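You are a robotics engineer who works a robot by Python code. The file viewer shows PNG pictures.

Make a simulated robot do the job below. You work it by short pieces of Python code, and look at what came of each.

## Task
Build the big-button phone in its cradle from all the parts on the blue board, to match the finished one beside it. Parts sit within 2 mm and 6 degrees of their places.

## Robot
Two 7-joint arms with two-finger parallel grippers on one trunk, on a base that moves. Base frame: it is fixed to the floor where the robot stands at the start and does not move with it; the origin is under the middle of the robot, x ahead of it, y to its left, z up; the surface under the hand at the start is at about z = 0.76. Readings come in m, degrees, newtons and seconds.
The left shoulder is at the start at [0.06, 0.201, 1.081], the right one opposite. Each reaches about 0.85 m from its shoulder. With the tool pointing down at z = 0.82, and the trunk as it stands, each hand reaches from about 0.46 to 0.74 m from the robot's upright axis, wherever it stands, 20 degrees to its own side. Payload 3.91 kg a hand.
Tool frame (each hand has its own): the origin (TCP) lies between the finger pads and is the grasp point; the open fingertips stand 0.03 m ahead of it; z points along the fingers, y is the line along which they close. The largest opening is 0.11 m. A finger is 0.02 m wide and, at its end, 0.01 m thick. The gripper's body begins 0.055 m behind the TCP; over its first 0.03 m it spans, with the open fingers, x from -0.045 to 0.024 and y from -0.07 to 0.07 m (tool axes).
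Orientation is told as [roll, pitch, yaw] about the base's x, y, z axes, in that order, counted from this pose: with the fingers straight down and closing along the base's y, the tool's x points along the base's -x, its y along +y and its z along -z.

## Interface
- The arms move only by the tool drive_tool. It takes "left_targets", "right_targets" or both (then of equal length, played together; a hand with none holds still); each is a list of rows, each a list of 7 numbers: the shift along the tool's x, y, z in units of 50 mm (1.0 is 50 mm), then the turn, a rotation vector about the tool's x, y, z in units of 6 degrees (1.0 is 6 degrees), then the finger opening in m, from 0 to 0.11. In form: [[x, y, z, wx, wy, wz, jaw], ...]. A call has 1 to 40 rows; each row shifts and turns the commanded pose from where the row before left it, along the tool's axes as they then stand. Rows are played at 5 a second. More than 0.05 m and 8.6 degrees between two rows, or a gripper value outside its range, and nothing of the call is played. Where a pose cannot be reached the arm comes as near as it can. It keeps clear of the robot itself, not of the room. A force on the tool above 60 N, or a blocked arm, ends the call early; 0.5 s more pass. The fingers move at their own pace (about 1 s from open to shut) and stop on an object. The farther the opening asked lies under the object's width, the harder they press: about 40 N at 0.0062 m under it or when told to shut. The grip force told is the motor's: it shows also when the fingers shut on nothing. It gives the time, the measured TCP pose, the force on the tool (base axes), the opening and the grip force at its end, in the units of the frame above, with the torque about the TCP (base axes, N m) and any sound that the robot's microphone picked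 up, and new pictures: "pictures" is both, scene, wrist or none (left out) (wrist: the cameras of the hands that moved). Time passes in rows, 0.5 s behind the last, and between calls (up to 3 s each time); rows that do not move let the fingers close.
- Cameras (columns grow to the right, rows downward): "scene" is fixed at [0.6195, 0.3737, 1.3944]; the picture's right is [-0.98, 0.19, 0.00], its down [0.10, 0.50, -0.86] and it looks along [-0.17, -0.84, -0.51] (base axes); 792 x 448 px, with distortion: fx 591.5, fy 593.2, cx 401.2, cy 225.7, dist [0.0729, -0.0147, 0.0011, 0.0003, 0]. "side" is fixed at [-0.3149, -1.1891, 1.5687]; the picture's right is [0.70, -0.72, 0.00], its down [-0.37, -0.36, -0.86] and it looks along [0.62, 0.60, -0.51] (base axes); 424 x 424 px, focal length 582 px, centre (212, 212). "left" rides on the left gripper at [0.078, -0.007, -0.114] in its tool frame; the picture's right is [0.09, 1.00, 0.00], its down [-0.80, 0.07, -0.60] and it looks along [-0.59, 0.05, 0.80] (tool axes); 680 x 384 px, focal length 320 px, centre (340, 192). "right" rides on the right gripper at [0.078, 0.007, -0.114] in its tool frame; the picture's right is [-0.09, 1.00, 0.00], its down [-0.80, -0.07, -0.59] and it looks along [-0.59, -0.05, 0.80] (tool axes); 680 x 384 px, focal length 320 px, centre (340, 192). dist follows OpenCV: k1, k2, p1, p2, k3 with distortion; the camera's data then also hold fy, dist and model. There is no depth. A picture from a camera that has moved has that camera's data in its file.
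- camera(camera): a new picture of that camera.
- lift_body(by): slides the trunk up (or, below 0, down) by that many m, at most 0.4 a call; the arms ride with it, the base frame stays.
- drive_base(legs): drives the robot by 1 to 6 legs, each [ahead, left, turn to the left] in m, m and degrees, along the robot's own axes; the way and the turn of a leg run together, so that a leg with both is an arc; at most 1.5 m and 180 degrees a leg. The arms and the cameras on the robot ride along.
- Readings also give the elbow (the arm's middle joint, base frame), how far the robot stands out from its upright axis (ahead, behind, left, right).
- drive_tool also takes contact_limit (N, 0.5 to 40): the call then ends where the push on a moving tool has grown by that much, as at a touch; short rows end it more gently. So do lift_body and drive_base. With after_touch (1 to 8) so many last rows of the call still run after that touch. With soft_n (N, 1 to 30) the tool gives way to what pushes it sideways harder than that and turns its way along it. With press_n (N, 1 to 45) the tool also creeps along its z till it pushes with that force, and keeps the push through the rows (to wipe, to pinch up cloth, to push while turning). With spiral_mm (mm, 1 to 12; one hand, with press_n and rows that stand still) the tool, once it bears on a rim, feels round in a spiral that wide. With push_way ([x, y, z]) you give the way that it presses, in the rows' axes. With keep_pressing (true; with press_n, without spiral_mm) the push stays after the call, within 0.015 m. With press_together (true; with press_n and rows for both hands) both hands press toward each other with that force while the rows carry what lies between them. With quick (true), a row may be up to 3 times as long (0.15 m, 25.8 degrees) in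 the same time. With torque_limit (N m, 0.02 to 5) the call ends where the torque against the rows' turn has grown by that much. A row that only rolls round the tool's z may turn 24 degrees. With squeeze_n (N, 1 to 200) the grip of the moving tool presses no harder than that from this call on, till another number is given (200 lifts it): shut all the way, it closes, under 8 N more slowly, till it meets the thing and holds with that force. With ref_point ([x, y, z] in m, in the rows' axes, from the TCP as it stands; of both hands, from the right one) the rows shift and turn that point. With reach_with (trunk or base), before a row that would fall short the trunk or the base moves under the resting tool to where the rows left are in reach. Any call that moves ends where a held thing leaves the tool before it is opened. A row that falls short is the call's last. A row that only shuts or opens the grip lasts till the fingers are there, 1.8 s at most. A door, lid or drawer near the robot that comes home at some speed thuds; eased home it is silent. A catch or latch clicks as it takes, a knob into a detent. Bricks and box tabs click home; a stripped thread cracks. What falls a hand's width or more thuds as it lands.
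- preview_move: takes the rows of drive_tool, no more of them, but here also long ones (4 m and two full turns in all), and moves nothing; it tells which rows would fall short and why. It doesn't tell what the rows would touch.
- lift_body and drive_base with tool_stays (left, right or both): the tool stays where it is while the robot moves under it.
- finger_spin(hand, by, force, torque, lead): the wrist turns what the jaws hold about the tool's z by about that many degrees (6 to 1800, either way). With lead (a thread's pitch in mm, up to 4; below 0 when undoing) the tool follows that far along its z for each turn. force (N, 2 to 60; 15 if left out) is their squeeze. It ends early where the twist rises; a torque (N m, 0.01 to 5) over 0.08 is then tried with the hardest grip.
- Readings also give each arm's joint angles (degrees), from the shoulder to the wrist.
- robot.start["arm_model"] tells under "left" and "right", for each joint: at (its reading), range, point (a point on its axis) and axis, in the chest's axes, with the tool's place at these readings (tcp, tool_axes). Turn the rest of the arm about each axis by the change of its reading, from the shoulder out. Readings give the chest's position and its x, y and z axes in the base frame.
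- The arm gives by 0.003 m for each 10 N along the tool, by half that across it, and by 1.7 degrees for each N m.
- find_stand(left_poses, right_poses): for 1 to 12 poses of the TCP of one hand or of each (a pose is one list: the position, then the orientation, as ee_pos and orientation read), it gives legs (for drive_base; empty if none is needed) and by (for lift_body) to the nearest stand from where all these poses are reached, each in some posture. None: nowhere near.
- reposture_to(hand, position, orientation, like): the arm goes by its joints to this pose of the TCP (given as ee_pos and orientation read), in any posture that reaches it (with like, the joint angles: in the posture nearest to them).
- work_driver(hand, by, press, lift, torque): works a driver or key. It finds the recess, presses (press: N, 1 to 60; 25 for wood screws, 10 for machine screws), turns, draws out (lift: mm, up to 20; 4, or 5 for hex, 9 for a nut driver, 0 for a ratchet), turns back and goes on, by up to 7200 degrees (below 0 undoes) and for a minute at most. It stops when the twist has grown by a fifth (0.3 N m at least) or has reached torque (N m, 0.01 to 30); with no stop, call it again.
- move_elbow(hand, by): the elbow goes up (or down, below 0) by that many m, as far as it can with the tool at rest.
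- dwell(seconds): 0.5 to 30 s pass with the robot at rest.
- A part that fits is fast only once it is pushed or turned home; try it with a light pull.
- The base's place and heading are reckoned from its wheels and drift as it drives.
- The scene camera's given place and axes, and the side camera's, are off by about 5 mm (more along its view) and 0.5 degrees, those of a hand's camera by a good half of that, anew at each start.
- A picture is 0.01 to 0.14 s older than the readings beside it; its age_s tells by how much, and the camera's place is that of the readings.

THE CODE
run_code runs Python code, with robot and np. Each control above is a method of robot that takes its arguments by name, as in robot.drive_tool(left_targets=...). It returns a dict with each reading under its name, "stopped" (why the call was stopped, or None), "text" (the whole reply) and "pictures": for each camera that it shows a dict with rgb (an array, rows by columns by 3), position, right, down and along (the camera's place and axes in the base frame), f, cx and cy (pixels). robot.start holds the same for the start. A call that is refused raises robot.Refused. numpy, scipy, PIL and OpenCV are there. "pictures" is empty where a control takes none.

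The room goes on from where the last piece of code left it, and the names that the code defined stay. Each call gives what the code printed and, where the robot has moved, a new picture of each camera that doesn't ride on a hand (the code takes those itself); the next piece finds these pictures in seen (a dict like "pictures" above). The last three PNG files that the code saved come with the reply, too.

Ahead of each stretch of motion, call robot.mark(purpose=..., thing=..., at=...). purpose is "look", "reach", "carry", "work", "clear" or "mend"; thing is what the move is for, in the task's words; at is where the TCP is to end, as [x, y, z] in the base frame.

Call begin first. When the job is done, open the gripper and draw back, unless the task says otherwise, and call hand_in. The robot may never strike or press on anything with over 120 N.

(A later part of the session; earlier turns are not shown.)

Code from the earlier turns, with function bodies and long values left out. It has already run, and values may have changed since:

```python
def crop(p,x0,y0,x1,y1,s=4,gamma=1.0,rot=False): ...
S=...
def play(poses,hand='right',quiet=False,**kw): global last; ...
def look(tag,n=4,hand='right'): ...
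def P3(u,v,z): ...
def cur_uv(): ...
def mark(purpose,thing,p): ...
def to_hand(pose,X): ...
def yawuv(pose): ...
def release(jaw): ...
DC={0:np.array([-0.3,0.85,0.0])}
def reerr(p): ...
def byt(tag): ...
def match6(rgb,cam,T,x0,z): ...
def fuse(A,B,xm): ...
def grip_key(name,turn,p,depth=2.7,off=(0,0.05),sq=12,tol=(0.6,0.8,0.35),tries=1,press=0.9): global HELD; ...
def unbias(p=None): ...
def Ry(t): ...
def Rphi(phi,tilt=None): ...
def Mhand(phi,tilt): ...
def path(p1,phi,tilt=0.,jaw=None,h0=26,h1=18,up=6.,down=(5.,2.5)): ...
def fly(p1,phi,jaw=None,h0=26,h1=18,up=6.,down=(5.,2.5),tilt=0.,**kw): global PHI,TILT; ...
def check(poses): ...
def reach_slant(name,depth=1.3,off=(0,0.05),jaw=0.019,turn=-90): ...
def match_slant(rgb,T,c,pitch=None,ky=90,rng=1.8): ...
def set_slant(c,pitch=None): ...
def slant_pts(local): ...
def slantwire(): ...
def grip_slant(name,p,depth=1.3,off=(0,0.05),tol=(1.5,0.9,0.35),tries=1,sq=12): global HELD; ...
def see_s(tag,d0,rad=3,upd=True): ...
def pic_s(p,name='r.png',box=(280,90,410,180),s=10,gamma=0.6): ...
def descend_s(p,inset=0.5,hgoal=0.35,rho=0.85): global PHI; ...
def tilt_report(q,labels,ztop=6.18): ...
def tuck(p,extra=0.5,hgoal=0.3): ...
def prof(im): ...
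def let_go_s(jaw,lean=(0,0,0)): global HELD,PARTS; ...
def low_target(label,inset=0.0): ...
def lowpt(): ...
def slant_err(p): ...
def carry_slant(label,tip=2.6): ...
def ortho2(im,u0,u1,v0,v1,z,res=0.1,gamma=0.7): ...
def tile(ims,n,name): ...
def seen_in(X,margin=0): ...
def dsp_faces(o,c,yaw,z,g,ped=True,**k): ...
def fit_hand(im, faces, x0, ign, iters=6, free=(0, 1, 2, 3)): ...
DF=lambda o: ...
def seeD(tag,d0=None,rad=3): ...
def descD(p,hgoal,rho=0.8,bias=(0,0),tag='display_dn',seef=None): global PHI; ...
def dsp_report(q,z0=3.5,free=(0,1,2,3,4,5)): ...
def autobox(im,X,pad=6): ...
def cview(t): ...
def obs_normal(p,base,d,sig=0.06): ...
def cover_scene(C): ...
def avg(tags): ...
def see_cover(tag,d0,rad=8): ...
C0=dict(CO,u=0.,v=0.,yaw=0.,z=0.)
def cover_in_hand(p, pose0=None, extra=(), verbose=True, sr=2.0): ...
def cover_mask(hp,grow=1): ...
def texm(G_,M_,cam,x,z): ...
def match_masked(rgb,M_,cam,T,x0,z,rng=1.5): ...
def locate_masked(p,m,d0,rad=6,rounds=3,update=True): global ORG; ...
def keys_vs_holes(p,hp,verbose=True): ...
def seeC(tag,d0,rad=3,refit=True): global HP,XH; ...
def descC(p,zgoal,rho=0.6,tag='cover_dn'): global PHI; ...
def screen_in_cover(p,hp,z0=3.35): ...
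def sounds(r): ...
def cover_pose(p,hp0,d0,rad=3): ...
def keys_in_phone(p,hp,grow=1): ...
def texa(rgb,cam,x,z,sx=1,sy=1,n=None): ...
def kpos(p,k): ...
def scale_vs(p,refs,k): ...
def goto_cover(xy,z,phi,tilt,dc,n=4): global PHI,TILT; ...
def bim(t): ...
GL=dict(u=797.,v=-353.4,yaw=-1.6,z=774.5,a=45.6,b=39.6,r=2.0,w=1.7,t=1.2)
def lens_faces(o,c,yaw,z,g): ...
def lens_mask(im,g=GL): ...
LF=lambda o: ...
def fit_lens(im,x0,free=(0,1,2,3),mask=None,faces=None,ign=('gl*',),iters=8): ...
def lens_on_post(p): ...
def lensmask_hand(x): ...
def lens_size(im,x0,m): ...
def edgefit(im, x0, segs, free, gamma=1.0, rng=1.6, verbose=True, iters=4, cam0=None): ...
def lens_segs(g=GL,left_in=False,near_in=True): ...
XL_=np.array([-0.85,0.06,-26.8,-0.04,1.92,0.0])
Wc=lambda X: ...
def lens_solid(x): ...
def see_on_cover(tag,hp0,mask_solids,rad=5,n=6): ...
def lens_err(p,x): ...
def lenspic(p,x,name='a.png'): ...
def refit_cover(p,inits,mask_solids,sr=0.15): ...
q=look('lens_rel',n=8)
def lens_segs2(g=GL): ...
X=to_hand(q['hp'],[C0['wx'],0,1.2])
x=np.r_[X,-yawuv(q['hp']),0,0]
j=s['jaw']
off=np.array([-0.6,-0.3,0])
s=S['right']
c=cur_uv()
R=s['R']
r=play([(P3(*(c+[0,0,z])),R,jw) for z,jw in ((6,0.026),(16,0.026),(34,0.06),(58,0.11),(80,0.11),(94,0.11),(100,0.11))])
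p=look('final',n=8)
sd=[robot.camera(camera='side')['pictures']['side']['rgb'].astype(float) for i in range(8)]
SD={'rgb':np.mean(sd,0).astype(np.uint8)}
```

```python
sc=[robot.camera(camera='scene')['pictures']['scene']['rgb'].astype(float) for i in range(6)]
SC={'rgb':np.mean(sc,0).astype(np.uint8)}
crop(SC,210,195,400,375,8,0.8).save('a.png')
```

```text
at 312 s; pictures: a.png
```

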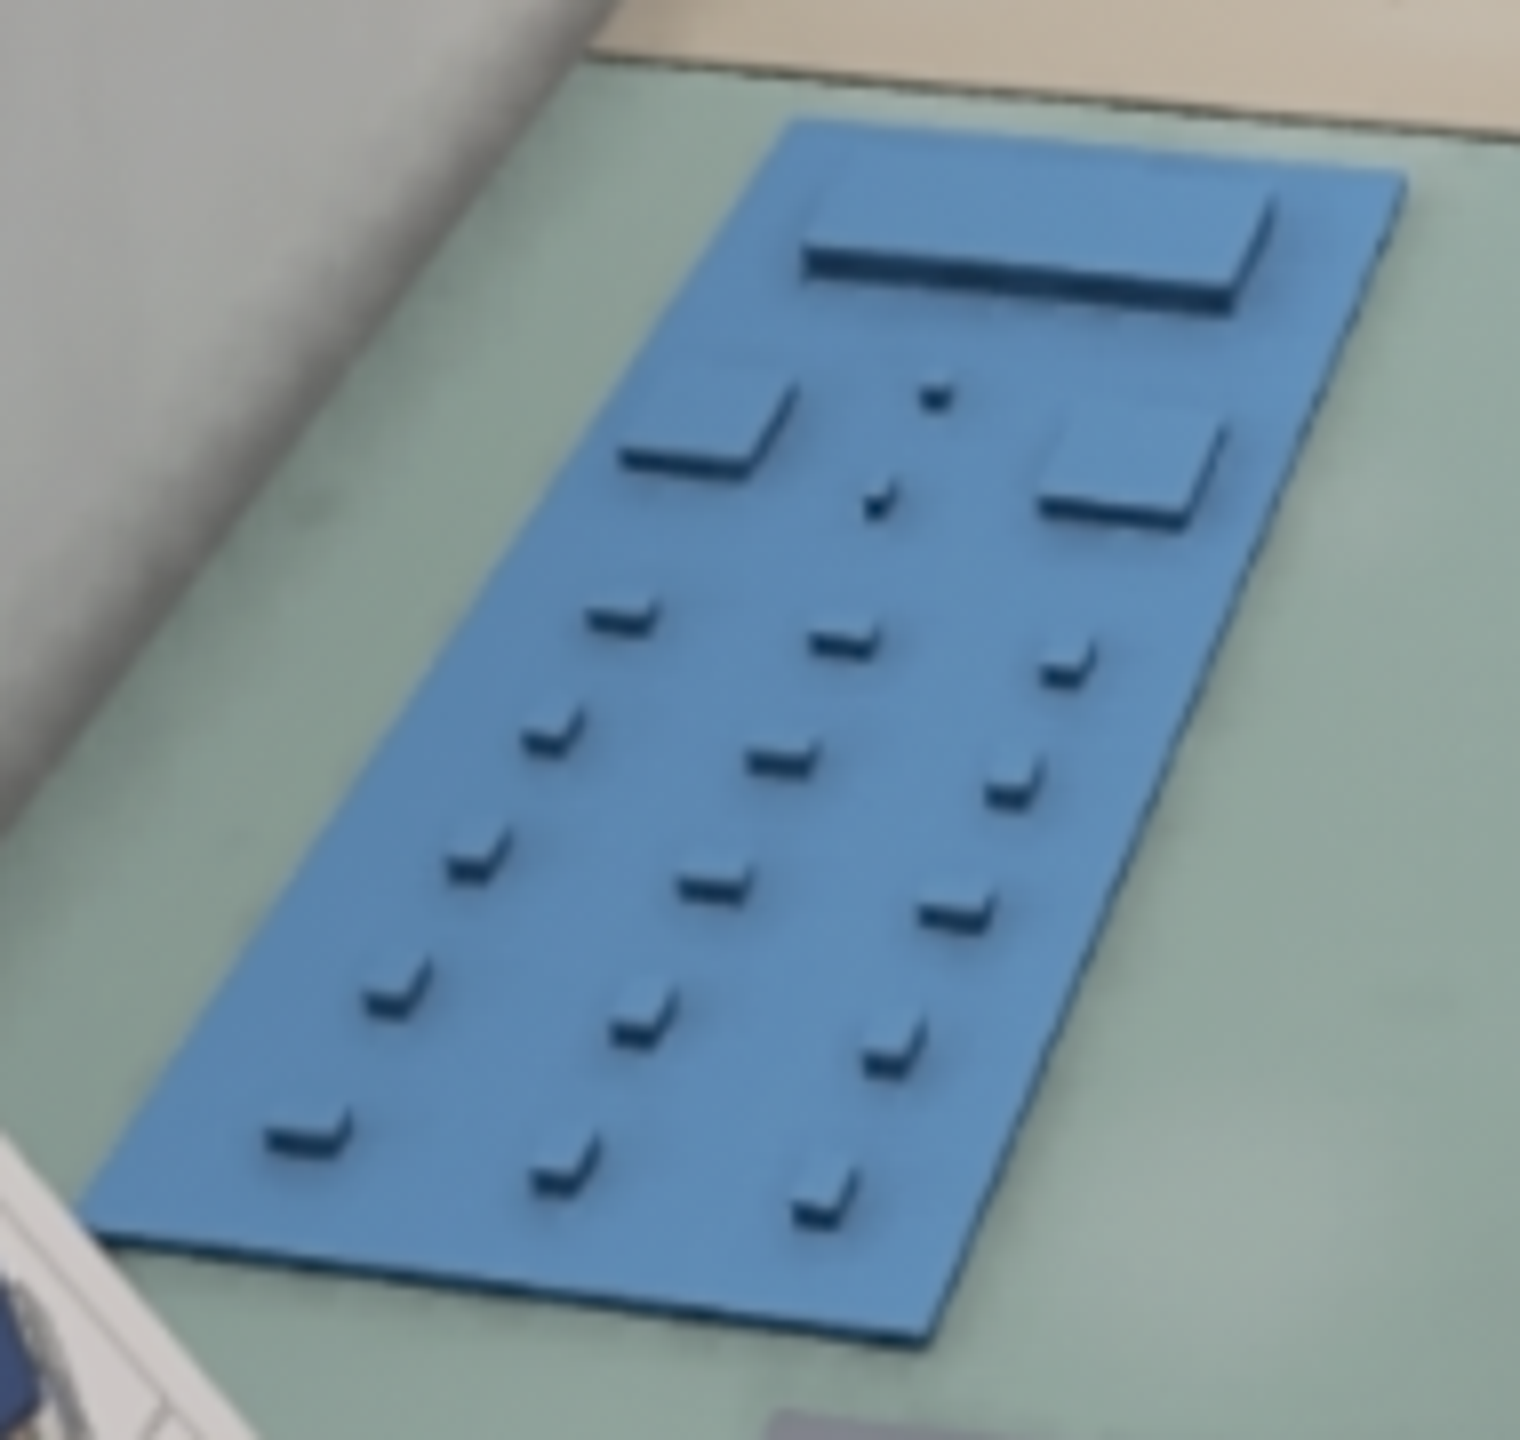

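Request:
hand_in()

```text
Handed in.
```

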